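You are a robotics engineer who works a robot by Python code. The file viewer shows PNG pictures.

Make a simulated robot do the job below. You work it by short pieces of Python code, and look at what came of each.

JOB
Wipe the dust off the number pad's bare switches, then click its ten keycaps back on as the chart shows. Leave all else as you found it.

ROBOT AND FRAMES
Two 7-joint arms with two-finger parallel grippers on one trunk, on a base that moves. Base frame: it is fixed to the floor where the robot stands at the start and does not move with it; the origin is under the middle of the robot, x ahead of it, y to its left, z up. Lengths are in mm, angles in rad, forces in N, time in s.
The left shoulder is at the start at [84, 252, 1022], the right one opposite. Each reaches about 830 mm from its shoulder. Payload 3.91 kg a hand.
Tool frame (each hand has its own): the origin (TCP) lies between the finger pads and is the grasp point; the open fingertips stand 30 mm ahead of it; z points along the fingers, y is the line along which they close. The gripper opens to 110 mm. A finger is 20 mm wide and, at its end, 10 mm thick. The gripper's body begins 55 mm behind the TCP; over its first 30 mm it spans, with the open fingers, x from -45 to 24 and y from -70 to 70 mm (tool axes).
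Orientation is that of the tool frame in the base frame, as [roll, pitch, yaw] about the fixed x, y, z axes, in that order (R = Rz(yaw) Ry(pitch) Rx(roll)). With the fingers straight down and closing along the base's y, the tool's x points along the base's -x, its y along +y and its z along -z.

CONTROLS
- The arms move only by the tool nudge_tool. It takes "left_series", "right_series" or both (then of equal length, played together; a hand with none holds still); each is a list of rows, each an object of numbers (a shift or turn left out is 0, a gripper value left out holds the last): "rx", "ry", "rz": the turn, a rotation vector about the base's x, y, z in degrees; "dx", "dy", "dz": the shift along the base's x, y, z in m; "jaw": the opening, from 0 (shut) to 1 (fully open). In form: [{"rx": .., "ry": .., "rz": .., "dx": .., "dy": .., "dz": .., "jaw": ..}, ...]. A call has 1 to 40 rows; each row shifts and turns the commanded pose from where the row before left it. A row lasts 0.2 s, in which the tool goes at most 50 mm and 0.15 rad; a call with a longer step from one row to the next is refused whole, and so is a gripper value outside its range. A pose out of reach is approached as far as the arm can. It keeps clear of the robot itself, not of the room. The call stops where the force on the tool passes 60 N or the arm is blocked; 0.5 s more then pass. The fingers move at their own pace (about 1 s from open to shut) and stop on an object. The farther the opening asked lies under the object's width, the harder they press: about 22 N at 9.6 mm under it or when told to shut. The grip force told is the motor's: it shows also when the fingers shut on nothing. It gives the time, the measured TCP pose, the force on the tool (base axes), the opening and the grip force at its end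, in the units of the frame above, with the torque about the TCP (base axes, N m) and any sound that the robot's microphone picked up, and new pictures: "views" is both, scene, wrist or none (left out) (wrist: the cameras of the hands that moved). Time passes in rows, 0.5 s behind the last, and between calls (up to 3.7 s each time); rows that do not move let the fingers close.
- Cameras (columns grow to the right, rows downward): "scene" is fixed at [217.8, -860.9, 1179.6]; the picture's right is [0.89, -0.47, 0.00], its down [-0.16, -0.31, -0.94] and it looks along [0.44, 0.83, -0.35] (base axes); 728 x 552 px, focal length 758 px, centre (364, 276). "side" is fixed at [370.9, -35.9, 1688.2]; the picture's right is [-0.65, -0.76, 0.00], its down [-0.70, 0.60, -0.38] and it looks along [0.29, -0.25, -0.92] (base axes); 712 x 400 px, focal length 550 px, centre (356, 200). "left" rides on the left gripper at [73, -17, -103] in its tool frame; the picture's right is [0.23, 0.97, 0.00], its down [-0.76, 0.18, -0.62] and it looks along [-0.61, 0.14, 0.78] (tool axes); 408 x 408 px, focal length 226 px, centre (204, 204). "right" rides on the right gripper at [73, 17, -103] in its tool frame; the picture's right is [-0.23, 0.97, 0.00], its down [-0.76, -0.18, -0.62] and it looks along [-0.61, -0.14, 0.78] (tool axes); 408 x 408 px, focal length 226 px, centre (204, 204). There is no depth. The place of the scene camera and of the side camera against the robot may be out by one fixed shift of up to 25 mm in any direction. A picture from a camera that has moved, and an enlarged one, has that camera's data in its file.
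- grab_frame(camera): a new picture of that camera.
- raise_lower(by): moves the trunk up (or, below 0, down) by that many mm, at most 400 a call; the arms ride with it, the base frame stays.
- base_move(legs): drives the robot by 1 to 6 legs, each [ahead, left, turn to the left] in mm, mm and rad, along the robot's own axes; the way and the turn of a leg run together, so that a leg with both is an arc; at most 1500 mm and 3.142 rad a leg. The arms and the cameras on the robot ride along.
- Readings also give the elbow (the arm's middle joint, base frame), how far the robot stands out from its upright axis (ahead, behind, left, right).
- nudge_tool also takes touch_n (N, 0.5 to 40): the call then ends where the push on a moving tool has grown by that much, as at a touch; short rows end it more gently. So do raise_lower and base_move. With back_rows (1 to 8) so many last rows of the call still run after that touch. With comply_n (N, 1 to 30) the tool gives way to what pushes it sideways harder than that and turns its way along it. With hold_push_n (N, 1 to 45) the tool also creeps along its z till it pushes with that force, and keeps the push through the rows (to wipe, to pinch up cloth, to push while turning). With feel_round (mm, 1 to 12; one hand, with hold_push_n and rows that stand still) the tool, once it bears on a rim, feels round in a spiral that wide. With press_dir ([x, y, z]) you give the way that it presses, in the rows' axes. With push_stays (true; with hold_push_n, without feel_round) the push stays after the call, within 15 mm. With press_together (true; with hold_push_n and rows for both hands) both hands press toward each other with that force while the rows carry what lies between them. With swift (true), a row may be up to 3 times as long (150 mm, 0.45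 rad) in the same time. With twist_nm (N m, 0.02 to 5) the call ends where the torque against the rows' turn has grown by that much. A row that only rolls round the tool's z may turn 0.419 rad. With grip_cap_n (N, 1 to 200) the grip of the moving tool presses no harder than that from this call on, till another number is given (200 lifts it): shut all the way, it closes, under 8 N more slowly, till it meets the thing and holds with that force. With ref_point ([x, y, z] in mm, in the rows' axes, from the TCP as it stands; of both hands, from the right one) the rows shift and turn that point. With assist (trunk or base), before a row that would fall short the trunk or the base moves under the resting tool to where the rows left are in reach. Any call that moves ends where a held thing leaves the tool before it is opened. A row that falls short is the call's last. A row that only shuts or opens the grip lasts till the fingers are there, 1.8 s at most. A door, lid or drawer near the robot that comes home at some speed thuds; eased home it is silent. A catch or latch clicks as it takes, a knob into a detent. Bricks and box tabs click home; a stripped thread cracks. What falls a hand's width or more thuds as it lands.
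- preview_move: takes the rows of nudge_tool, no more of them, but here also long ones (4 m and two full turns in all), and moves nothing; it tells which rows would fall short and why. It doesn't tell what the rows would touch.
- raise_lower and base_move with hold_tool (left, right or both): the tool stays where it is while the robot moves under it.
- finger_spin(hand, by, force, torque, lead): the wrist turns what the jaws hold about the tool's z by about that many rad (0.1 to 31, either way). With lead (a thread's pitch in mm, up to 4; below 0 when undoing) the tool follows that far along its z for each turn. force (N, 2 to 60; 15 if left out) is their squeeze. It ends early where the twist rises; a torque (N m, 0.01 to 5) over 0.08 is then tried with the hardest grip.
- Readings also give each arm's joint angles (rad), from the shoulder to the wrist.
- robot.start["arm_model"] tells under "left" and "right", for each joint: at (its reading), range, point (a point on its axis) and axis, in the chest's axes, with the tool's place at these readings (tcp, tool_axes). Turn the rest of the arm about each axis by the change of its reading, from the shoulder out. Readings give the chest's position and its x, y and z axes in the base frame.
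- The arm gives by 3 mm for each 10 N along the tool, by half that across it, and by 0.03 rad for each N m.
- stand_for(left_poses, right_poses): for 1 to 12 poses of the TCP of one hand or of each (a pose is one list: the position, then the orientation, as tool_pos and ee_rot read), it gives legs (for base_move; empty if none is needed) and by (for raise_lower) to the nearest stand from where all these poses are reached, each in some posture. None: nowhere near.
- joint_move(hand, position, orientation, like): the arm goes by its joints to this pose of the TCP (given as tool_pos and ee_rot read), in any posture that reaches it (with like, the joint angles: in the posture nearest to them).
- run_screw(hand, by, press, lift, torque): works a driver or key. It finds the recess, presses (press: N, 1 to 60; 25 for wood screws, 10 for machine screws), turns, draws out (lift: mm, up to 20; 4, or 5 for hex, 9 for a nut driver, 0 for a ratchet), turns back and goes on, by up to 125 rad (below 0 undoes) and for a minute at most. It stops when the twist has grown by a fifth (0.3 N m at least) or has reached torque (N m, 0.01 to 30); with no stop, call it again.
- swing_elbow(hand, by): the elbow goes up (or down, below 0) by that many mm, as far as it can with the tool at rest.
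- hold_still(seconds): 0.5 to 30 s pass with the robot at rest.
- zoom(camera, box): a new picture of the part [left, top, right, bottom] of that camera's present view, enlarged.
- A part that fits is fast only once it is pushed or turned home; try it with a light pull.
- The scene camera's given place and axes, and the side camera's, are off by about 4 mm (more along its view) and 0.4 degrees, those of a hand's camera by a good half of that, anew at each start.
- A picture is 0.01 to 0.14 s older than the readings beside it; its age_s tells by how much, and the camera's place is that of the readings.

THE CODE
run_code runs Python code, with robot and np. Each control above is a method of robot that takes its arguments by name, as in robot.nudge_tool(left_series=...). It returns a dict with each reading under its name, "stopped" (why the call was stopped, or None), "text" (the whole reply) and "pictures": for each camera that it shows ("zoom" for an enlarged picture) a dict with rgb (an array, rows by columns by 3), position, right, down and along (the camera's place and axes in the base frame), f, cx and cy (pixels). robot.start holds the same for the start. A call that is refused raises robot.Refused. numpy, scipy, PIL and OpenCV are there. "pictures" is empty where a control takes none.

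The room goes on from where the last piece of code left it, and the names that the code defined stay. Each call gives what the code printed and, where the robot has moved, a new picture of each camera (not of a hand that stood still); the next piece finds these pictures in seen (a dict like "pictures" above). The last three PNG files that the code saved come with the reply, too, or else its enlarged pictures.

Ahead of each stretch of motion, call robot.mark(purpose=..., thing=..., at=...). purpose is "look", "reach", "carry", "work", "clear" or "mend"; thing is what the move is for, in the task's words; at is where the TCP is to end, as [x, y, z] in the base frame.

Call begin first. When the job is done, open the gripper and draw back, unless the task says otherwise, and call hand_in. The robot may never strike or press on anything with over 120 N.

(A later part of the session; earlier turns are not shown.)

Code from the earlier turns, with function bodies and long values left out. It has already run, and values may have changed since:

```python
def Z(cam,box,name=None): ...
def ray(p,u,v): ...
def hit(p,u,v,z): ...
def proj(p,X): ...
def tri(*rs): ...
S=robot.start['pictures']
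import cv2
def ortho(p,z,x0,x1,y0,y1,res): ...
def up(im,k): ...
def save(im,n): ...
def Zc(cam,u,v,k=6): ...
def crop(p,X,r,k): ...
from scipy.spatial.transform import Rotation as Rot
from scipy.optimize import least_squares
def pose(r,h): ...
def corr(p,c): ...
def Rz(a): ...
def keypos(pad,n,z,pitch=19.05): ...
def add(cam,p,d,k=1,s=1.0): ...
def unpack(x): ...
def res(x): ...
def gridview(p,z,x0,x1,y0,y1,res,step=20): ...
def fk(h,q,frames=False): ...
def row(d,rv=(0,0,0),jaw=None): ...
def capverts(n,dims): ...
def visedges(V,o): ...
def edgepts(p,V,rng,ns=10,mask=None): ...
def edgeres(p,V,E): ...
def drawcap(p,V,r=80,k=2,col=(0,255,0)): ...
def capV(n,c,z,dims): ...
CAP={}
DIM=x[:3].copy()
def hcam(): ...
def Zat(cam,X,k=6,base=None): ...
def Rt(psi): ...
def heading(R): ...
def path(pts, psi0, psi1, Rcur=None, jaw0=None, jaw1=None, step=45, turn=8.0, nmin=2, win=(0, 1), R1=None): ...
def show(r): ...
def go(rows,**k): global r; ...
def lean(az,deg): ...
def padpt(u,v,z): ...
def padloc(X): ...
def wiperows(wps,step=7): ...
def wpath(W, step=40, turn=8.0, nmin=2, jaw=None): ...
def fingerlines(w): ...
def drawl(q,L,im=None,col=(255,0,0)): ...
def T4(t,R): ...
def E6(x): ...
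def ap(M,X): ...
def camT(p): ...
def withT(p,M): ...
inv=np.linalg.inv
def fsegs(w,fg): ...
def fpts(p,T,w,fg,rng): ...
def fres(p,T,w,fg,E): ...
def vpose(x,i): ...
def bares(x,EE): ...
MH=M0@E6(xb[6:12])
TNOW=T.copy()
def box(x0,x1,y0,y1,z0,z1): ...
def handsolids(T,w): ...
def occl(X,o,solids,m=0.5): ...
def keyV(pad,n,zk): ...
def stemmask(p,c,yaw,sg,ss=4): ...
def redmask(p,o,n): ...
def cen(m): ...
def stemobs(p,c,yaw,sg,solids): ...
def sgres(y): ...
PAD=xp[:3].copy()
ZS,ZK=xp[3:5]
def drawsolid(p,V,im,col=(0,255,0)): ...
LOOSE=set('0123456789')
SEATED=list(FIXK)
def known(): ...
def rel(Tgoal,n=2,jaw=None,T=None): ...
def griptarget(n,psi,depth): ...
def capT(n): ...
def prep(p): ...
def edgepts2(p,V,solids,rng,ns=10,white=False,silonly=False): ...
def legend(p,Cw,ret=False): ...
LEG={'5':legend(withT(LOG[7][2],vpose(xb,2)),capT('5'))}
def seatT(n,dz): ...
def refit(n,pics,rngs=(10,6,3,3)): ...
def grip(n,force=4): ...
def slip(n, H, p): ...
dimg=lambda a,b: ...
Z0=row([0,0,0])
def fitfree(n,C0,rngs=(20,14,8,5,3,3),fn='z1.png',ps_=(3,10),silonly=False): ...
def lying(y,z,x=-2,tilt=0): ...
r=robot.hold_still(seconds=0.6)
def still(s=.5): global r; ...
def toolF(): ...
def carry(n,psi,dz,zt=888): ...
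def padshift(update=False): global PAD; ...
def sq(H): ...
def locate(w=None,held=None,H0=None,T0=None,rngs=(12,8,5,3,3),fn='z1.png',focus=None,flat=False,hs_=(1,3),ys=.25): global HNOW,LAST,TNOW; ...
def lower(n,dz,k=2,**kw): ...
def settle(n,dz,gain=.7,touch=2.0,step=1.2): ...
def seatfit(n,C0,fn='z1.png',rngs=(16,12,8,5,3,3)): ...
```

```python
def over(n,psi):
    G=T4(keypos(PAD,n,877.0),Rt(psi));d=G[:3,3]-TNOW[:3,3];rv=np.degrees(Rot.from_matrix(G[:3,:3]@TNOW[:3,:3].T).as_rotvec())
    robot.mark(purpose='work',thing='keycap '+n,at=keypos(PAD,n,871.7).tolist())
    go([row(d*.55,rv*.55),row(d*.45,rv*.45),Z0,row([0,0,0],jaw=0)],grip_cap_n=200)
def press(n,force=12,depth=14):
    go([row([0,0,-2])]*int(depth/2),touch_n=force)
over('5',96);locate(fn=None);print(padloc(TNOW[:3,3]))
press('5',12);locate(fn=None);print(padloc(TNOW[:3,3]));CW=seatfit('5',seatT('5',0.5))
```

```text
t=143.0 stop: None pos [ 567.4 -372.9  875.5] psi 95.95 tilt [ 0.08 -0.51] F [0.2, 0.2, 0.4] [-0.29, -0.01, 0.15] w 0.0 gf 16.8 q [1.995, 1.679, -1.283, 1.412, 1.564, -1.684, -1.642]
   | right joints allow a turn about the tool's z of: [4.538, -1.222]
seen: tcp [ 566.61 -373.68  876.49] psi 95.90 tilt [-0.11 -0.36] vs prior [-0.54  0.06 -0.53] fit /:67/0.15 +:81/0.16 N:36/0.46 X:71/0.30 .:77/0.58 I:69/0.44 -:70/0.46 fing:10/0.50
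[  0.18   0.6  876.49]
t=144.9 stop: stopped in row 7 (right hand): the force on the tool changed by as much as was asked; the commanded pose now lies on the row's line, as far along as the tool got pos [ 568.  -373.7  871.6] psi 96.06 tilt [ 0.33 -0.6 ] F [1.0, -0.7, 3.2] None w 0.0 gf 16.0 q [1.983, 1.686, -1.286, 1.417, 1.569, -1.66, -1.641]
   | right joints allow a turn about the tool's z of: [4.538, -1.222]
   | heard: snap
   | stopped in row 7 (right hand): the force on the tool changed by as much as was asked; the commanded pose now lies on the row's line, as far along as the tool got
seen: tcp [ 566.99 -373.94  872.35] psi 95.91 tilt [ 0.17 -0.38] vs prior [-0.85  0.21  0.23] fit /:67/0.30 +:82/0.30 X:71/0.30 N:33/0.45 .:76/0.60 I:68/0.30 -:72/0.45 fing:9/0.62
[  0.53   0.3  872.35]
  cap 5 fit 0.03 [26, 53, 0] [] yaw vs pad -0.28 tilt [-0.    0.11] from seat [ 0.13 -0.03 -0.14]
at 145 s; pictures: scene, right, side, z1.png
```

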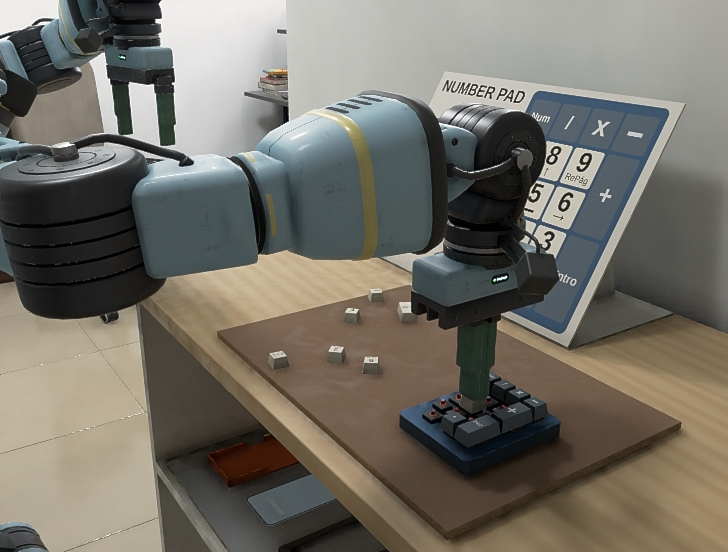

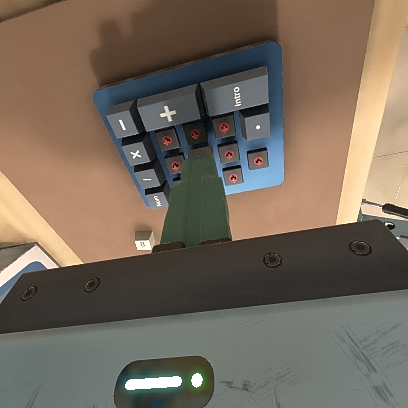

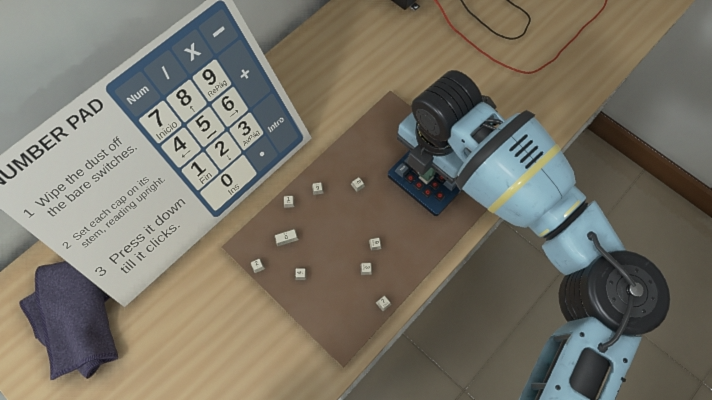

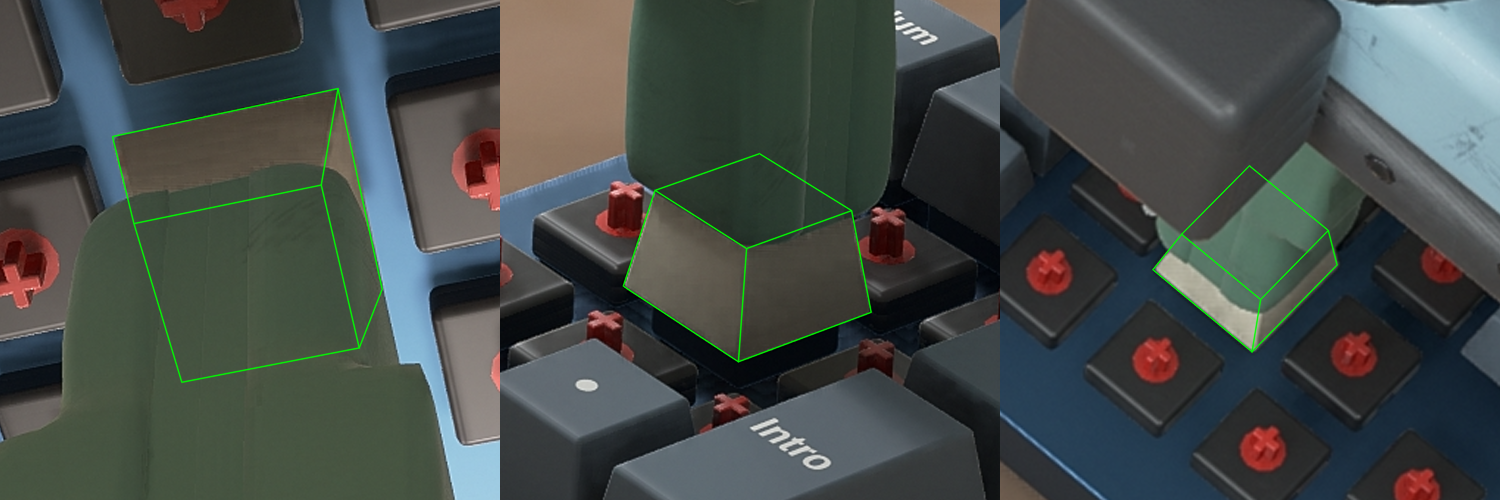

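```python
SEATED.append('5')
def pickT(n,psi,z,off=0):
    a=np.degrees(CAP[n][2]);a+=90*np.round((psi-a)/90);assert abs(a-psi)<6
    R=Rt(a);return T4(np.r_[CAP[n][:2],z]-R[:,0]*off,R),a
def reach(n,psi,off=0,zt=886):
    G,a=pickT(n,psi,856,off);t=TNOW[:3,3];g=G[:3,3];d=g-t;d[2]=0;L=np.linalg.norm(d);u=d/L;p0=heading(TNOW[:3,:3])
    rows=path([t,np.r_[(t+u*1.5)[:2],max(zt-4,t[2]+4)],np.r_[(t+u*.5*L)[:2],zt+2],np.r_[(g-u*14)[:2],zt-8],g],p0,a,TNOW[:3,:3],.04,25,step=44,turn=8.3,win=(.05,1))
    pv=robot.preview_move(right_series=rows)['text'];print(len(rows),pv);assert pv.startswith('every')
    robot.mark(purpose='reach',thing='keycap '+n,at=[g[0],g[1],839.0]);go(rows+[Z0]*4,grip_cap_n=200)
    locate(25,focus=('c',n),fn='z2.png')
def take(n,psi,off=0,pre=2.2,force=12):
    G,a=pickT(n,psi,838.85-pre,off);e=inv(TNOW)@G;assert abs(e[1,3])<3.5 and abs(e[0,3])<5
    go(rel(G,3)+[Z0]*4);locate(25,focus=('c',n),fn=None)
    if r['right_mean force'][2]<1.5:
        go([row([0,0,-1.2])]+[Z0]*4);locate(25,focus=('c',n),fn=None)
    H0=sq(inv(TNOW)@capT(n));H0[1,3]=0
    go([row([0,0,0],jaw=0),Z0,Z0],grip_cap_n=force);LOOSE.discard(n)
    locate(held=n,H0=H0,T0=TNOW,flat=True,fn=None)
    robot.mark(purpose='carry',thing='keycap '+n,at=(TNOW[:3,3]+[0,0,3]).tolist())
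    go([row([0,0,2.2]),row([0,0,3])]+[Z0]*5)
    locate(held=n,H0=sq(HNOW),hs_=(1.5,4),rngs=(16,12,8,5,3,3),fn='z3.png')
reach('6',58,-2)
```

```text
7 every row is in reach
t=147.1 stop: None pos [ 676.3 -226.5  852.8] psi 58.42 tilt [-0.21  0.06] F [-0.5, -0.2, -1.3] [0.11, -0.05, -0.05] w 25.2 gf 0.0 q [1.97, 1.278, -1.23, 1.306, 1.478, -1.7, -0.709]
   | right joints allow a turn about the tool's z of: [3.665, -2.269]
seen: tcp [ 675.32 -227.16  853.63] psi 58.43 tilt [-0.37  0.23] vs prior [-0.56  0.29 -0.82] fit 6:81/0.46 8:90/0.45 0:60/0.45 fing:10/0.51
at 147 s; pictures: scene, right, side, z2.png
```

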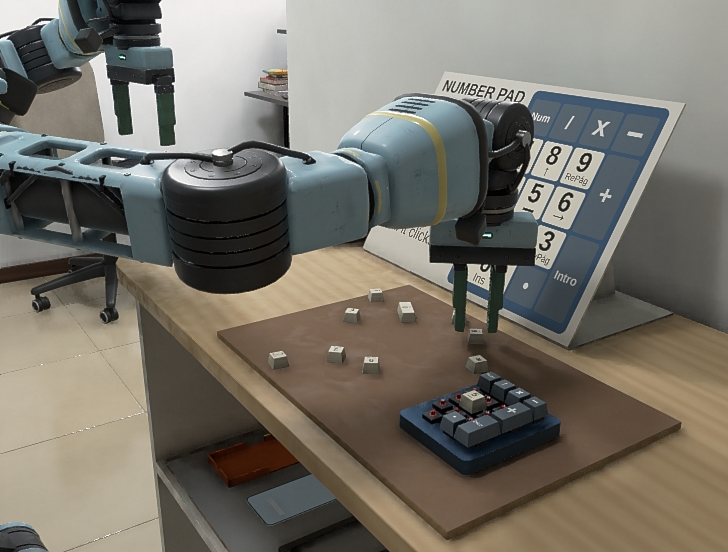

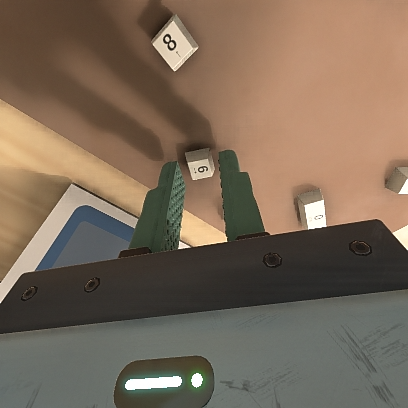

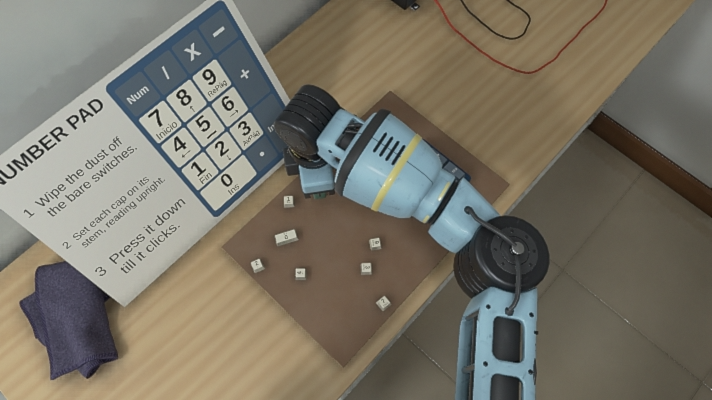

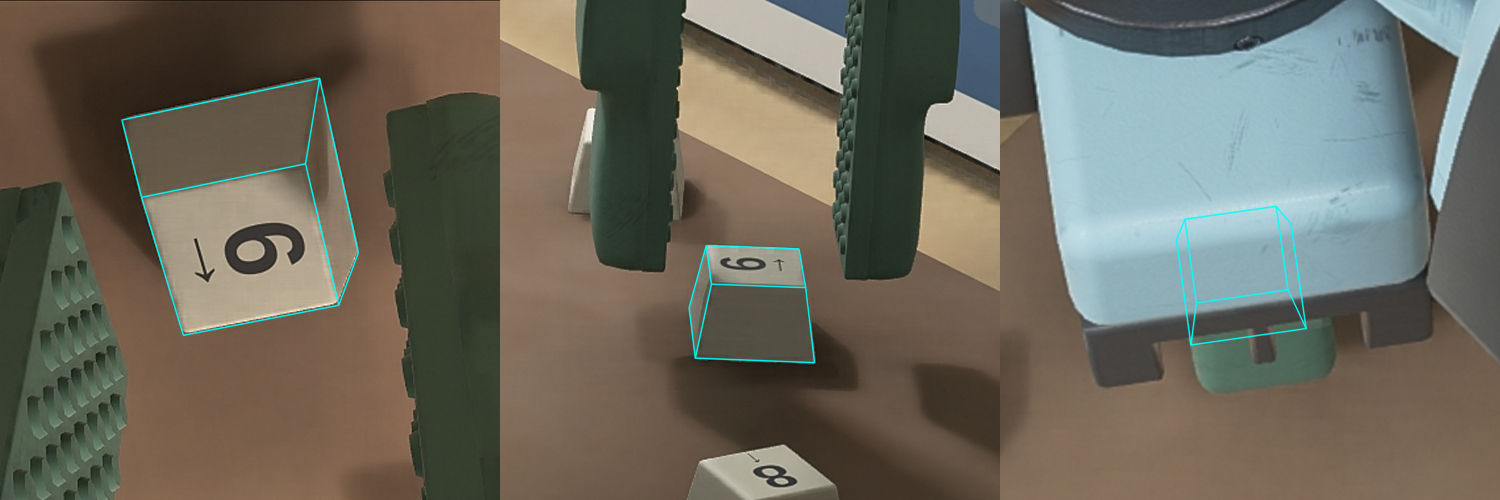

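```python
take('6',58,-2)
```

```text
t=148.6 stop: None pos [ 677.1 -227.7  838.2] psi 57.85 tilt [ 0.22 -0.14] F [1.0, -0.2, 2.8] [0.62, -0.08, 2.52] w 24.9 gf 0.2 q [1.937, 1.279, -1.236, 1.309, 1.475, -1.656, -0.698]
   | right joints allow a turn about the tool's z of: [3.665, -2.269]
seen: tcp [ 676.34 -227.57  838.7 ] psi 57.98 tilt [0.07 0.04] vs prior [ 0.22  0.81 -0.78] fit 6:83/0.44 8:68/0.46 0:45/0.33 fing:6/0.26
t=150.0 stop: None pos [ 677.2 -227.6  838.1] psi 57.96 tilt [-0.13  0.08] F [-2.0, 1.3, 2.3] [-1.63, 0.76, 2.36] w 17.0 gf 11.1 q [1.937, 1.276, -1.236, 1.302, 1.477, -1.66, -0.703]
   | right joints allow a turn about the tool's z of: [3.665, -2.269]
seen: tcp [ 676.51 -227.61  838.41] psi 58.05 tilt [-0.29  0.26] vs prior [-0.27 -0.12 -0.54] fit 8:70/0.45 0:44/0.28 fing:1/0.41 heldH:51/0.74 heldS:43/1.04
  cap in tool [-2.31  0.94 29.82] tilt [-0.07  0.39] | yaw vs pad 142.20 tilt [-0.01  0.01] | from seat (u,v,z) [125.51 155.78 -21.07]
t=151.5 stop: None pos [ 677.7 -226.9  840.7] psi 58.02 tilt [0.03 0.12] F [-0.8, 0.2, -0.3] [0.12, -0.42, 0.36] w 17.1 gf 10.7 q [1.943, 1.278, -1.23, 1.306, 1.477, -1.669, -0.702]
   | right joints allow a turn about the tool's z of: [3.665, -2.269]
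seen: tcp [ 676.56 -227.78  841.6 ] psi 57.99 tilt [-0.18  0.25] vs prior [-0.46 -0.29 -0.24] fit 8:70/0.45 0:47/0.27 fing:6/0.87 heldH:52/0.41 heldS:55/0.51
  cap in tool [-1.69  0.8  28.67] tilt [1.26 4.7 ] | yaw vs pad 141.93 tilt [-4.48  1.17] | from seat (u,v,z) [125.33 155.02 -16.74]
at 152 s; pictures: scene, right, side, z3.png
```

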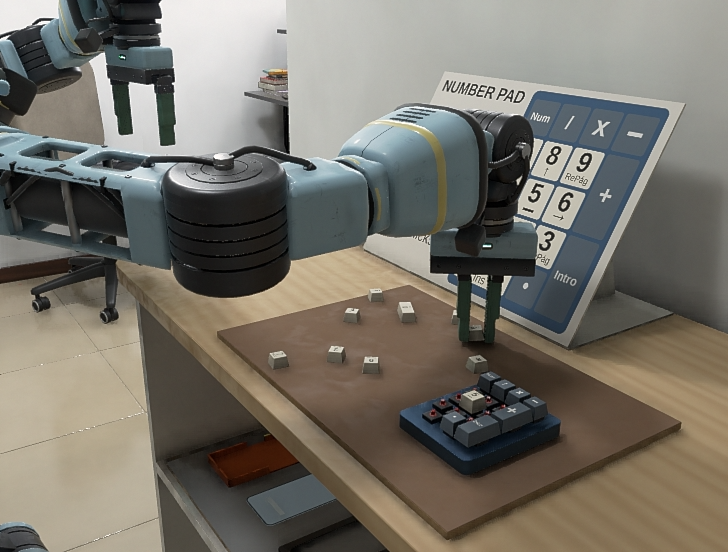

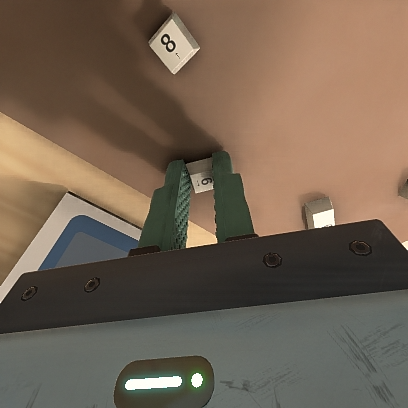

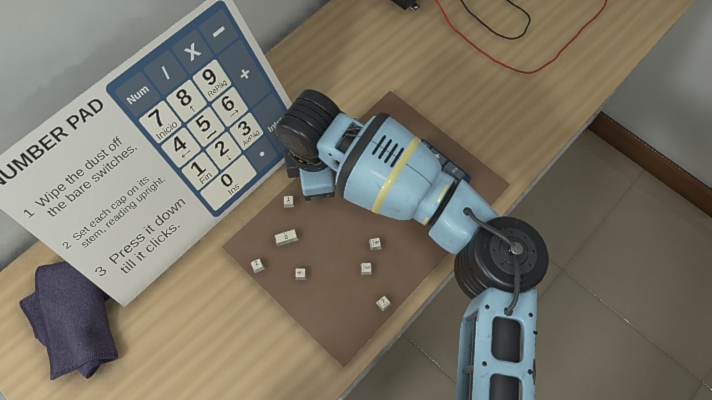

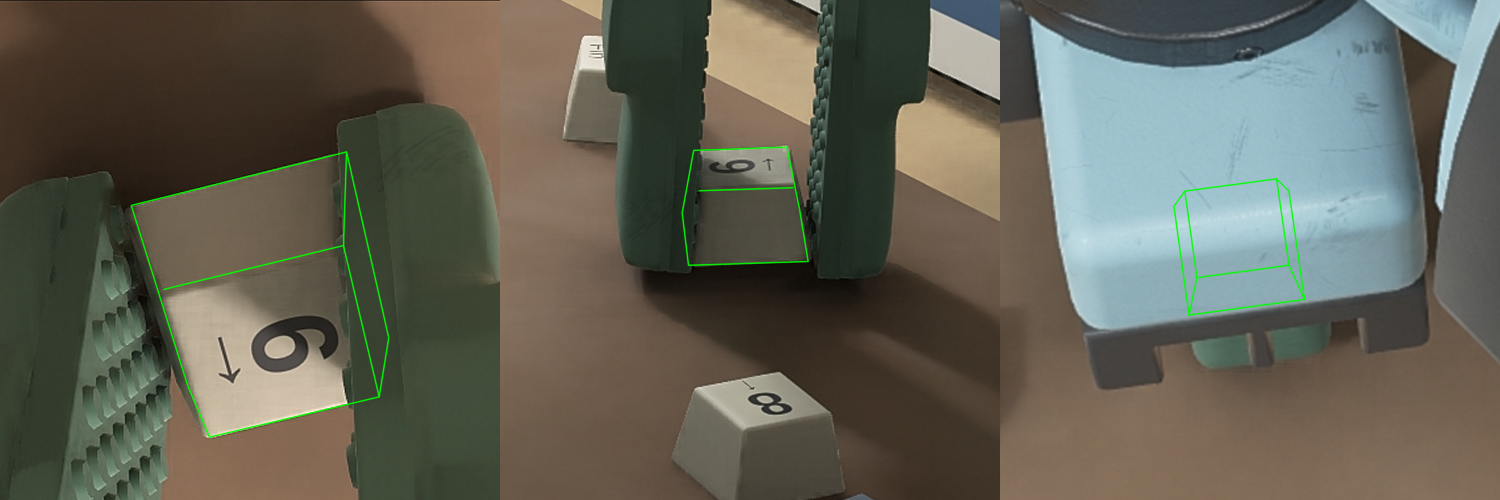

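```python
import inspect
Hs=HNOW.copy();Ts=TNOW.copy()
H0=sq(HNOW);H0[1,3]=0
locate(held='6',H0=H0,hs_=(1.5,5),rngs=(16,12,8,5,3,3),fn='z3.png')
```

```text
seen: tcp [ 676.57 -227.79  841.58] psi 57.99 tilt [-0.18  0.26] vs prior [-0.45 -0.29 -0.26] fit 8:70/0.47 0:47/0.27 fing:6/0.93 heldH:52/0.33 heldS:55/0.52
  cap in tool [-1.68  0.8  28.63] tilt [1.43 4.84] | yaw vs pad 141.94 tilt [-4.68  1.1 ] | from seat (u,v,z) [125.33 155.   -16.72]
at 152 s; pictures: z3.png
```

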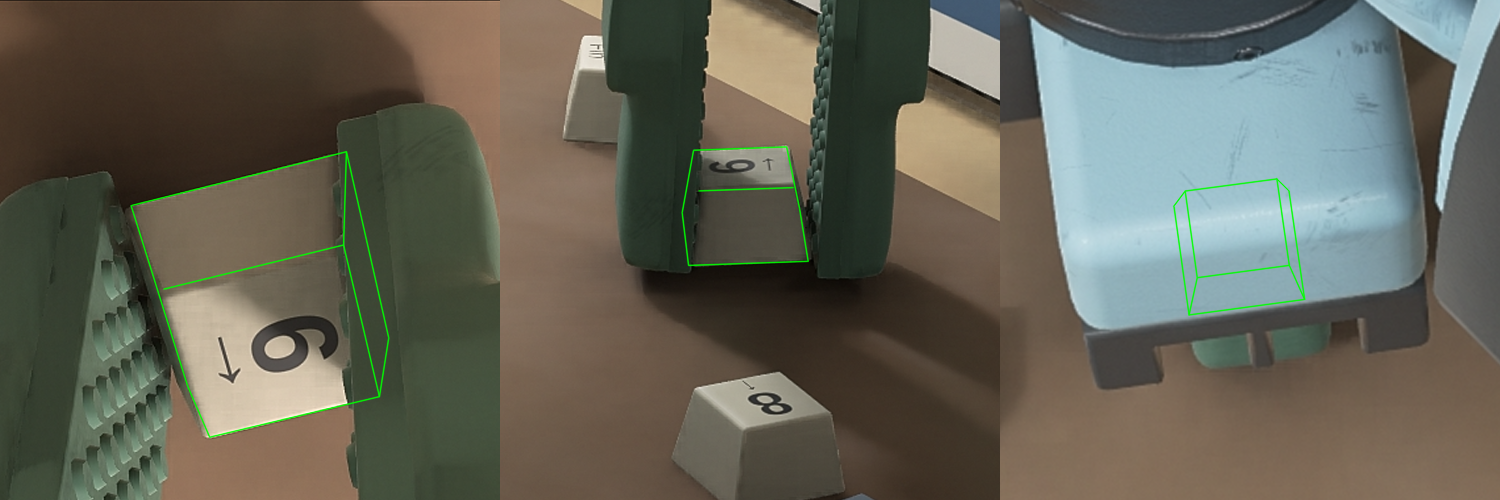

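```python
q1=crop(LAST['hz'],ap(TNOW,[0,0,25]),150,2.6);q2=crop(LAST['fp'][0],ap(TNOW,[0,0,25]),100,3.9)
save(np.hstack([cv2.resize(q1['rgb'],(780,780)),cv2.resize(q2['rgb'],(780,780))]),'z1.png')
for tl in (8,):
    H0=sq(HNOW);H0[1,3]=0
    H0[:3,:3]=Rot.from_rotvec([np.radians(tl-4.84),0,0]).as_matrix()@H0[:3,:3]
    print(np.degrees(H0[:2,2]))
    locate(held='6',H0=H0,hs_=(1.5,5),rngs=(10,8,5,3,3),fn='z3.png')
print(LEG)
```

```text
[1.42 7.98]
seen: tcp [ 676.57 -227.79  841.57] psi 57.99 tilt [-0.18  0.26] vs prior [-0.45 -0.3  -0.28] fit 8:70/0.46 0:47/0.17 fing:5/0.90 heldH:52/0.31 heldS:55/0.53
  cap in tool [-1.66  0.77 28.61] tilt [1.39 4.96] | yaw vs pad 142.01 tilt [-4.77  1.2 ] | from seat (u,v,z) [125.34 154.96 -16.71]
{'5': (array([ 1.97,  0.23, 11.38]), np.float32(17.648067)), '6': (array([ 1.85,  0.05, 11.38]), np.float32(17.845621))}
at 152 s; pictures: z1.png, z3.png
```

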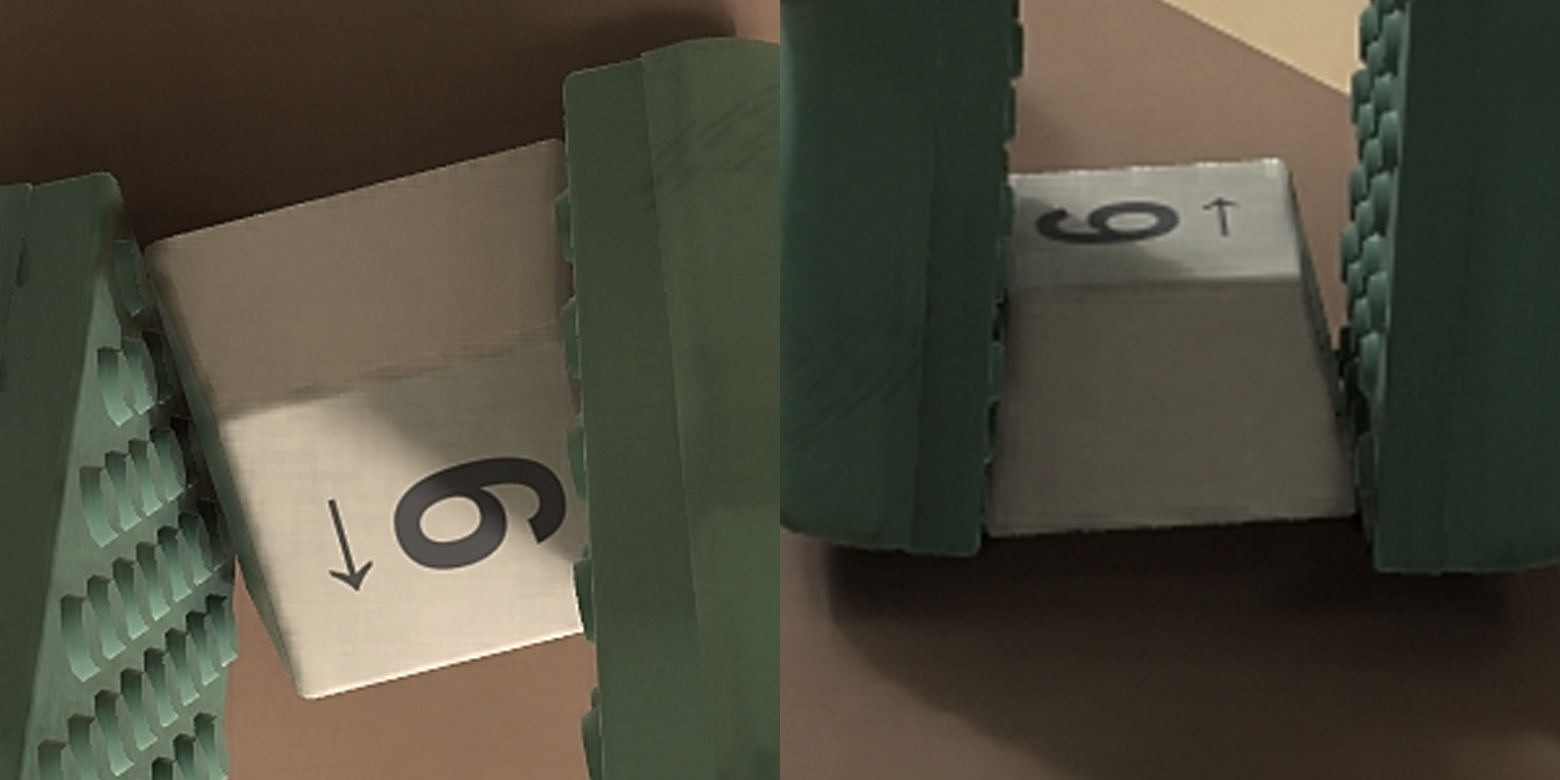

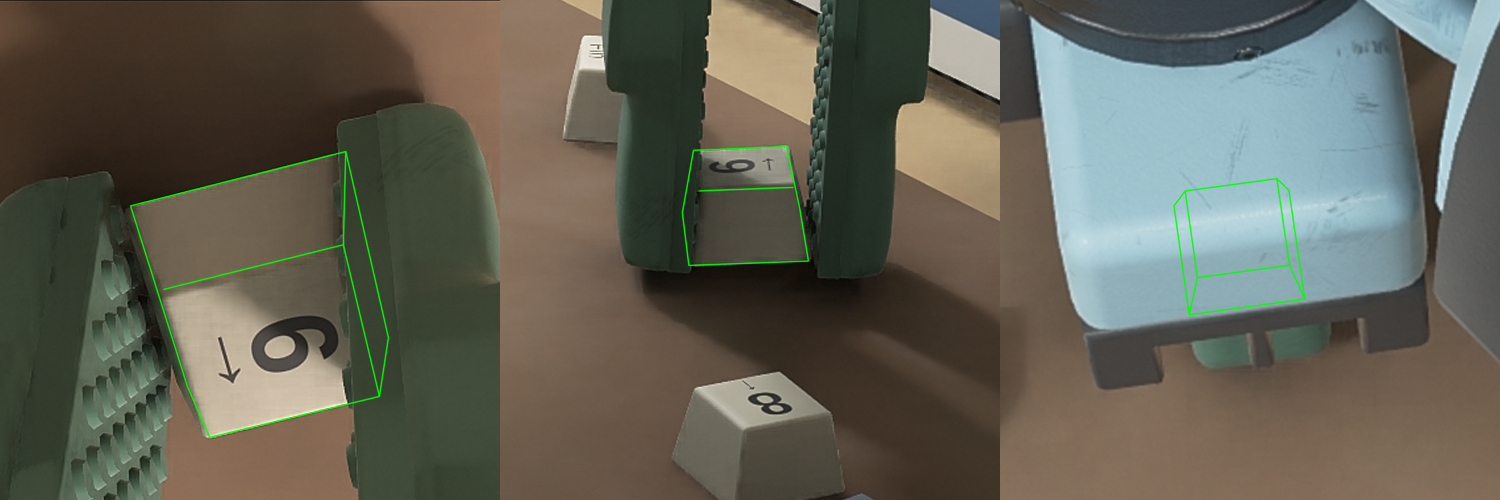

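```python
V=ap(TNOW@HNOW,capverts('6',DIM))
print(q1['rgb'].shape,np.round(proj(q1,V)),np.round(proj(q2,V)))
```

```text
(780, 780, 3) [[581. 133.]
 [155. 240.]
 [268. 597.]
 [665. 501.]
 [576. 317.]
 [220. 405.]
 [312. 698.]
 [647. 617.]] [[193. 533.]
 [566. 519.]
 [538. 355.]
 [172. 368.]
 [224. 300.]
 [519. 289.]
 [498. 162.]
 [207. 173.]]
at 152 s; pictures: none, as the robot has not moved
```

```python
obs=[(q1,1,(145,246)),(q1,0,(562,136)),(q1,5,(218,418)),(q1,6,(306,700)),(q2,0,(205,538)),(q2,1,(576,514)),(q2,5,(521,274)),(q2,6,(504,158)),(q2,4,(231,290))]
Hb=sq(HNOW)
def f(x):
    V=ap(TNOW@Hb@E6(x[:6]),capverts('6',DIM))
    return np.r_[np.concatenate([proj(q,V[i])-uv+(x[6:8] if q is q2 else 0) for q,i,uv in obs]),x[6:8]/3]
s_=least_squares(f,np.zeros(8),x_scale=[1,1,1,.1,.1,.1,10,10]);Hn=Hb@E6(s_.x[:6]);print(np.round(s_.fun,1),s_.x,Hn[:3,3],np.degrees(Hn[:2,2]))
V=ap(TNOW@Hn,capverts('6',DIM));ims=[]
for q in(q1,q2):
    im=q['rgb'].copy();drawsolid(q,V,im);ims.append(im)
save(np.hstack(ims),'z1.png')
```

```text
[-3.   0.3  3.6 -0.7 -0.5 -0.1  0.2  1.2 -0.3 -6.4  1.5 -5.2  1.8  3.6
 -0.4  3.1 -2.5  6.  -0.3 -2.9] [-0.65 -0.15 -0.62  0.04  0.03 -0.   -0.84 -8.79] [-1.83  0.07 29.17] [-0.87  6.65]
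at 152 s; pictures: z1.png
```

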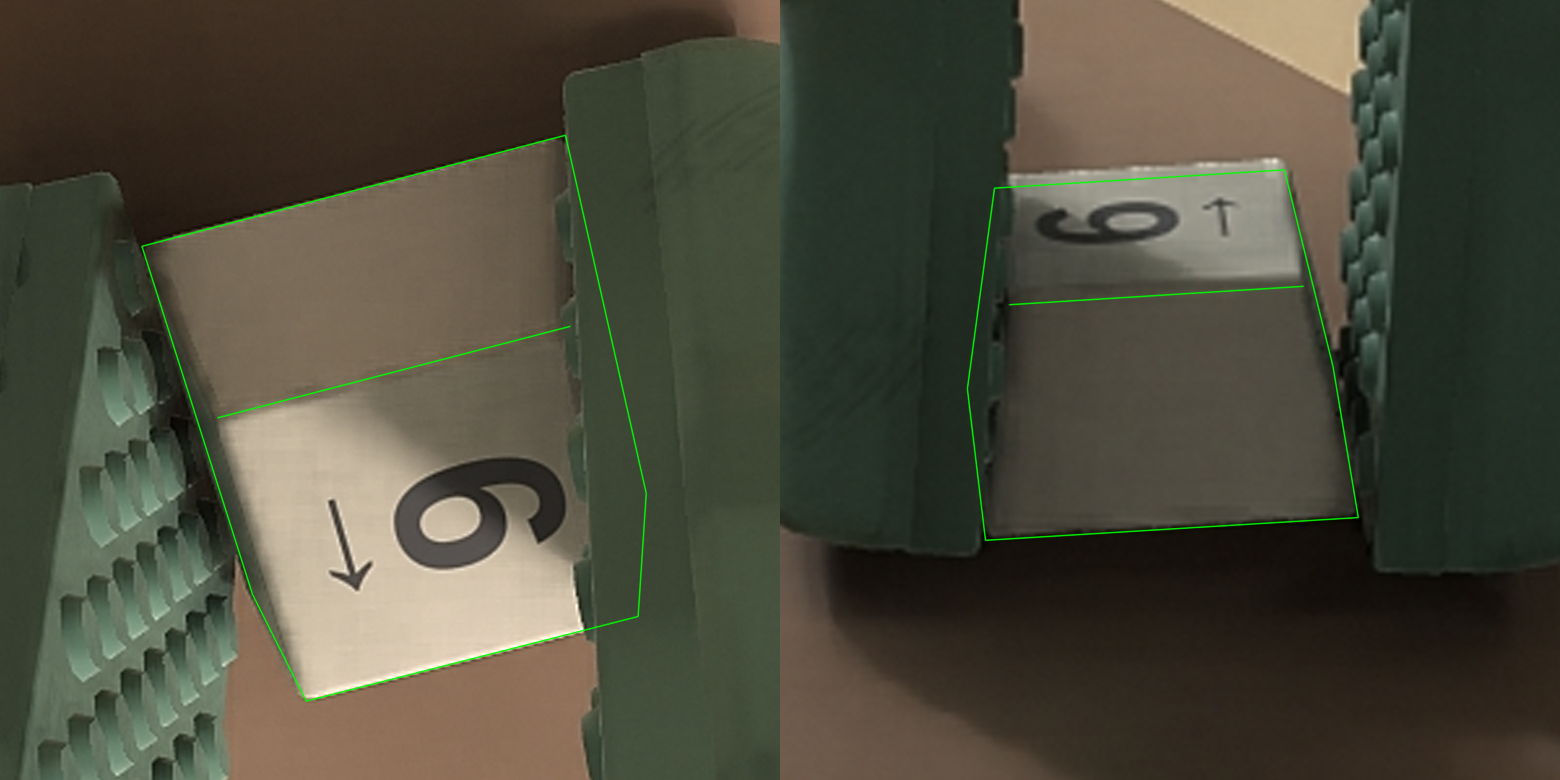

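```python
src=inspect.getsource(locate)
src=src.replace("x[11]/np.radians(ys)]","x[11]/np.radians(ys),(Hi[1,3]/.04 if held else 0)]")
import linecache
def redefine(src,name):
    fn='<%s_%d>'%(name,len(linecache.cache));linecache.cache[fn]=(len(src),None,src.splitlines(True),fn);exec(compile(src,fn,'exec'),globals())
redefine(src,'locate')
locate(held='6',H0=sq(Hn),hs_=(1.0,4),rngs=(5,4,3,3),fn='z3.png')
locate(held='6',H0=sq(Hn),hs_=(1.0,4),fn='z2.png')
```

```text
seen: tcp [ 676.51 -227.71  841.62] psi 58.03 tilt [-0.18  0.24] vs prior [-0.51 -0.22 -0.22] fit 8:70/0.44 0:48/0.27 fing:7/0.75 heldH:38/0.25 heldS:40/0.28
  cap in tool [-1.7   0.01 28.67] tilt [1.21 6.88] | yaw vs pad 141.90 tilt [-6.3   2.38] | from seat (u,v,z) [125.91 154.61 -16.72]
seen: tcp [ 676.48 -227.69  841.65] psi 58.06 tilt [-0.19  0.24] vs prior [-0.55 -0.2  -0.19] fit 8:70/0.45 0:47/0.28 fing:7/0.77 heldH:38/0.26 heldS:40/0.24
  cap in tool [-1.73  0.01 28.71] tilt [1.21 6.8 ] | yaw vs pad 141.93 tilt [-6.22  2.33] | from seat (u,v,z) [125.89 154.65 -16.73]
at 152 s; pictures: z3.png, z2.png
```

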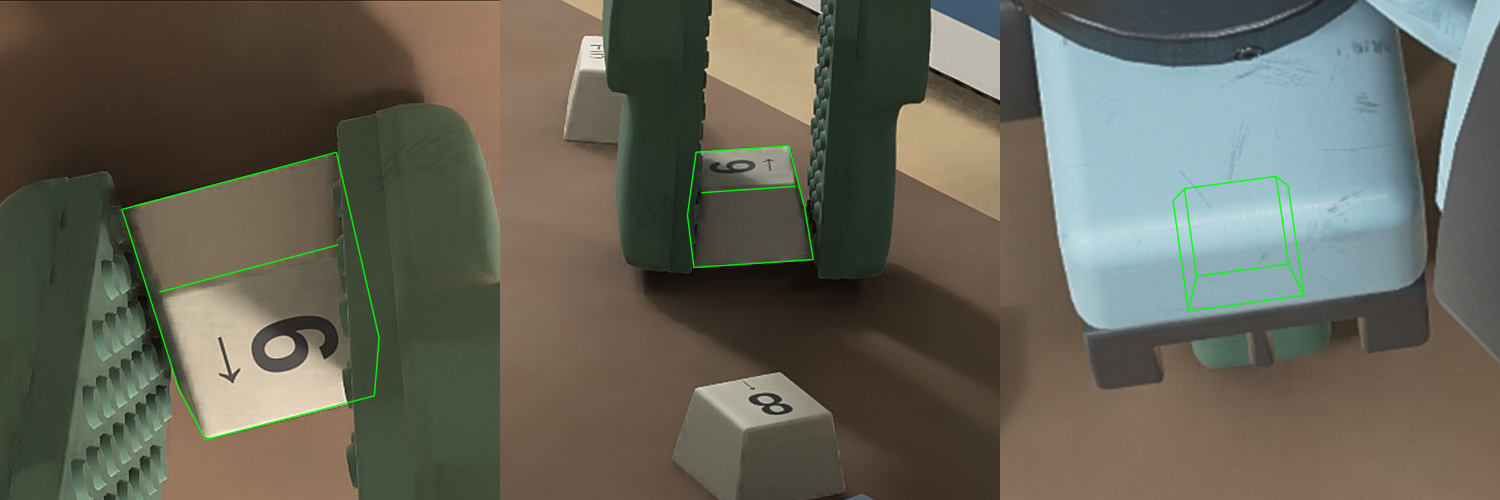

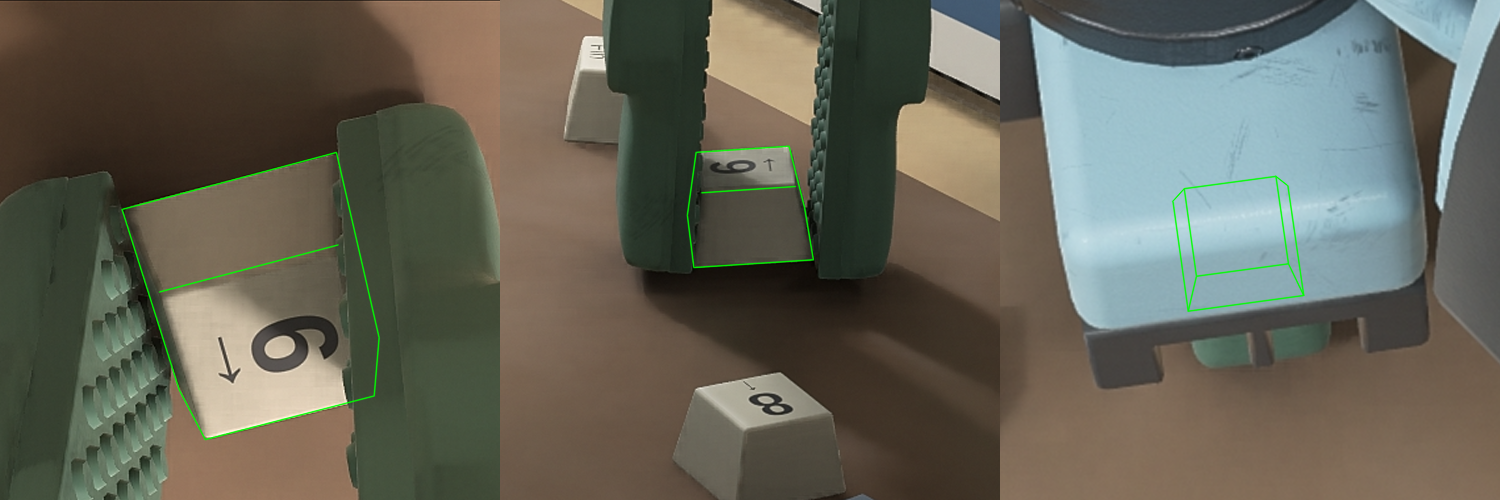

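```python
carry('6',-84,18)
```

```text
21 every row is in reach
t=156.6 stop: None pos [ 566.6 -391.3  876. ] psi -84.20 tilt [6.12 1.77] F [1.0, -0.9, 0.1] [0.05, -0.4, -0.23] w 17.1 gf 10.9 q [1.918, 1.749, -1.239, 1.407, 1.635, -1.55, 1.436]
   | right joints allow a turn about the tool's z of: [1.571, -4.363]
seen: tcp [ 564.98 -391.96  877.63] psi -84.28 tilt [5.98 2.13] vs prior [-0.82 -0.12 -0.15] fit 5:90/0.31 I:20/0.30 .:67/0.30 X:77/0.29 /:81/0.31 -:68/0.45 N:89/0.31 fing:24/0.62 heldH:37/0.49 heldS:36/0.27 heldD:45/0.15 leg:2/0.11
  cap in tool [-2.   -0.02 29.5 ] tilt [-1.06  5.24] | yaw vs pad -0.44 tilt [-0.66 -2.66] | from seat (u,v,z) [-0.24  0.4  18.58]
at 157 s; pictures: scene, right, side, z1.png
```

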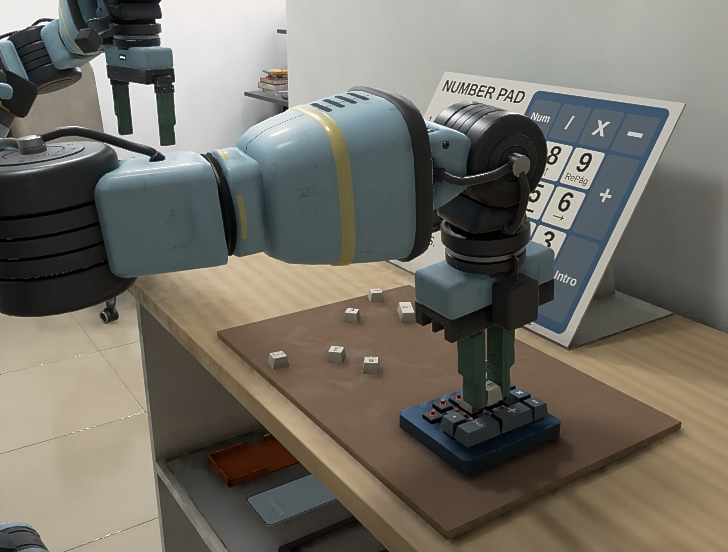

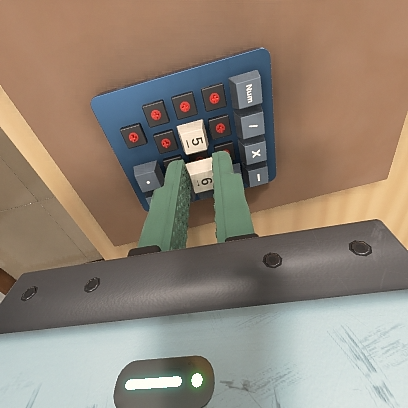

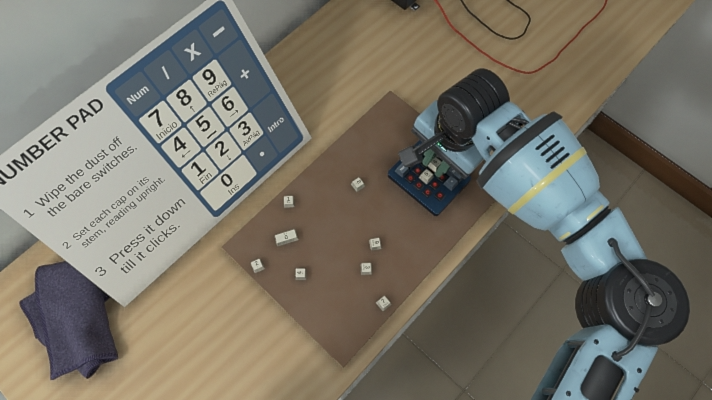

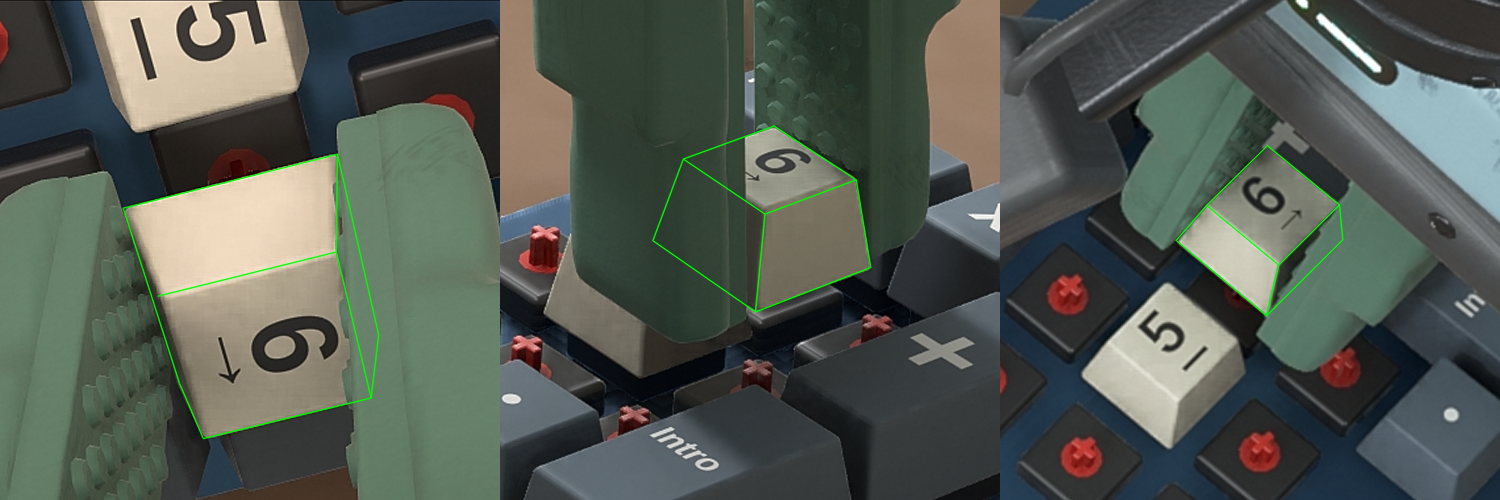

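```python
def settilt(H,tx,ty):
    # same cap, with its tilt in the tool set (degrees), turned about its middle
    H=H.copy();z=H[:3,2];zn=np.array([np.radians(tx),np.radians(ty),0.]);zn[2]=-np.sqrt(1-zn@zn);ax=np.cross(z,zn)
    m=H[:3,3]+z*3;H[:3,:3]=Rot.from_rotvec(ax).as_matrix()@H[:3,:3];H[:3,3]=m-H[:3,2]*3;return H
HNOW=sq(settilt(HNOW,-.2,5.6))
lower('6',9.5)
```

```text
t=157.9 stop: None pos [ 566.3 -392.8  868.2] psi -83.69 tilt [5.93 0.26] F [0.3, 0.4, -0.5] [-0.34, -0.08, -0.1] w 17.1 gf 10.3 q [1.902, 1.747, -1.253, 1.422, 1.616, -1.525, 1.442]
   | right joints allow a turn about the tool's z of: [1.571, -4.363]
seen: tcp [ 566.06 -391.37  868.66] psi -83.74 tilt [5.75 0.59] vs prior [-0.28  1.37 -0.35] fit 5:86/0.45 I:26/0.15 .:62/0.16 X:76/0.30 /:78/0.30 -:66/0.31 N:90/0.38 fing:23/0.62 heldH:37/0.50 heldS:34/0.26 heldD:32/0.16 leg:2/0.17
  cap in tool [-2.02 -0.02 29.5 ] tilt [-1.02  5.35] | yaw vs pad 0.13 tilt [-0.32 -1.01] | from seat (u,v,z) [0.71 0.09 9.63]
at 158 s; pictures: scene, right, side, z1.png
```

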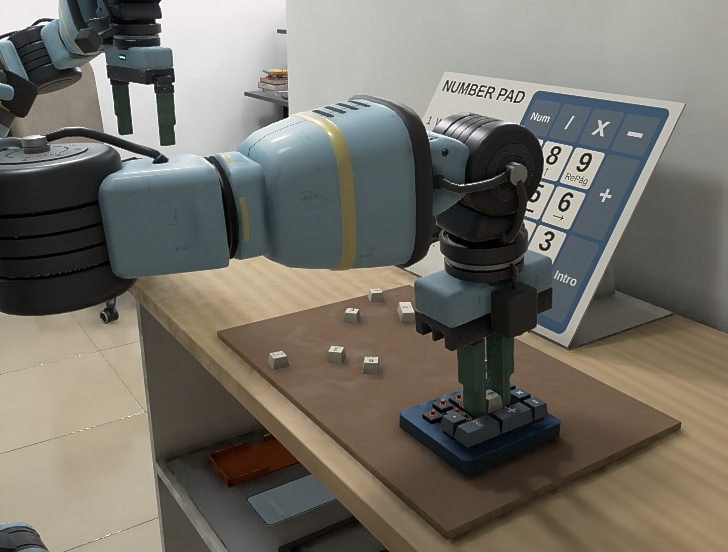

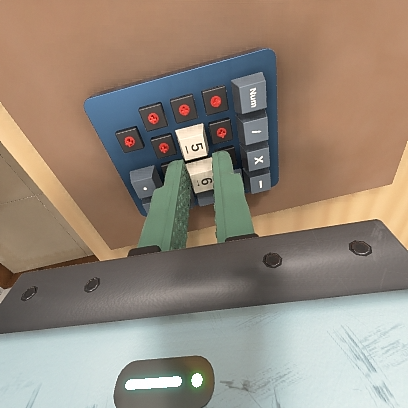

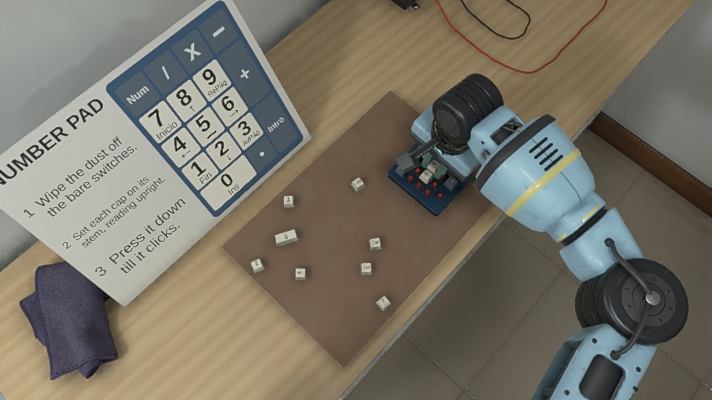

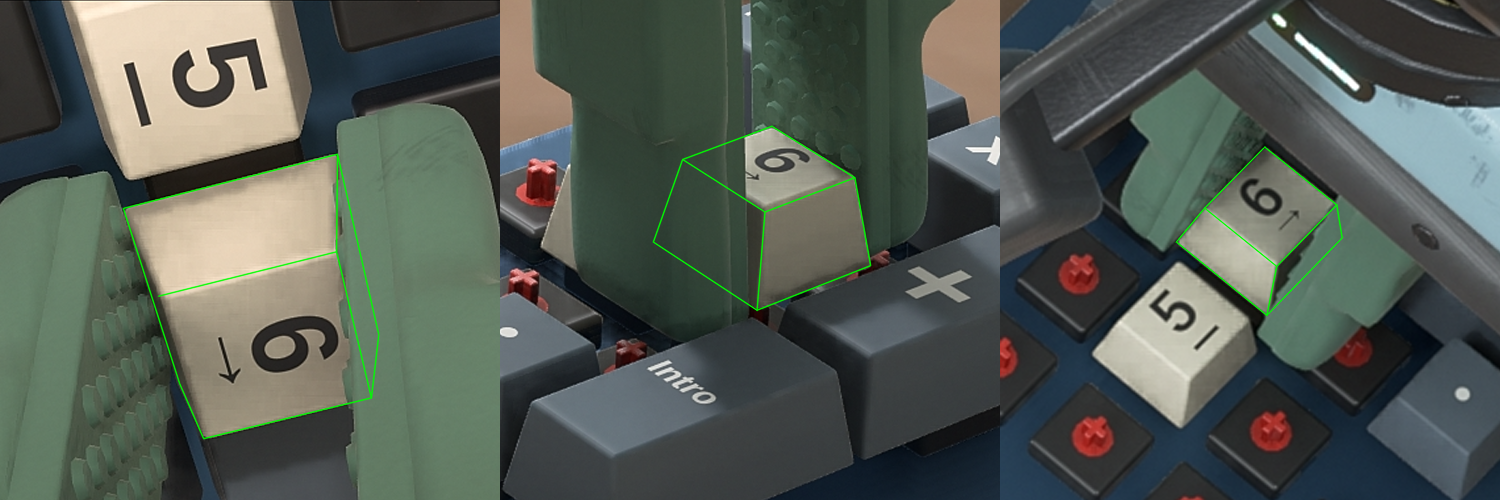

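```python
settle('6',6.8,gain=.85)
```

```text
t=159.3 stop: None pos [ 565.9 -392.   865.4] psi -83.69 tilt [5.93 0.26] F [0.5, -1.5, -0.8] [0.25, 0.03, 0.12] w 17.1 gf 10.2 q [1.899, 1.751, -1.258, 1.422, 1.62, -1.515, 1.44]
   | right joints allow a turn about the tool's z of: [1.571, -4.363]
seen: tcp [ 565.4  -392.21  865.98] psi -83.74 tilt [5.77 0.6 ] vs prior [-0.42  0.54 -0.45] fit 5:89/0.59 I:26/0.16 .:58/0.29 X:76/0.30 /:78/0.30 -:72/0.31 N:90/0.31 fing:15/0.62 heldH:37/0.49 heldS:19/0.25 heldD:32/0.15 leg:2/0.23
  cap in tool [-2.07 -0.02 29.55] tilt [-0.63  5.23] | yaw vs pad 0.17 tilt [-0.51 -0.66] | from seat (u,v,z) [-0.01 -0.73  6.91]
at 159 s; pictures: scene, side, z1.png
```

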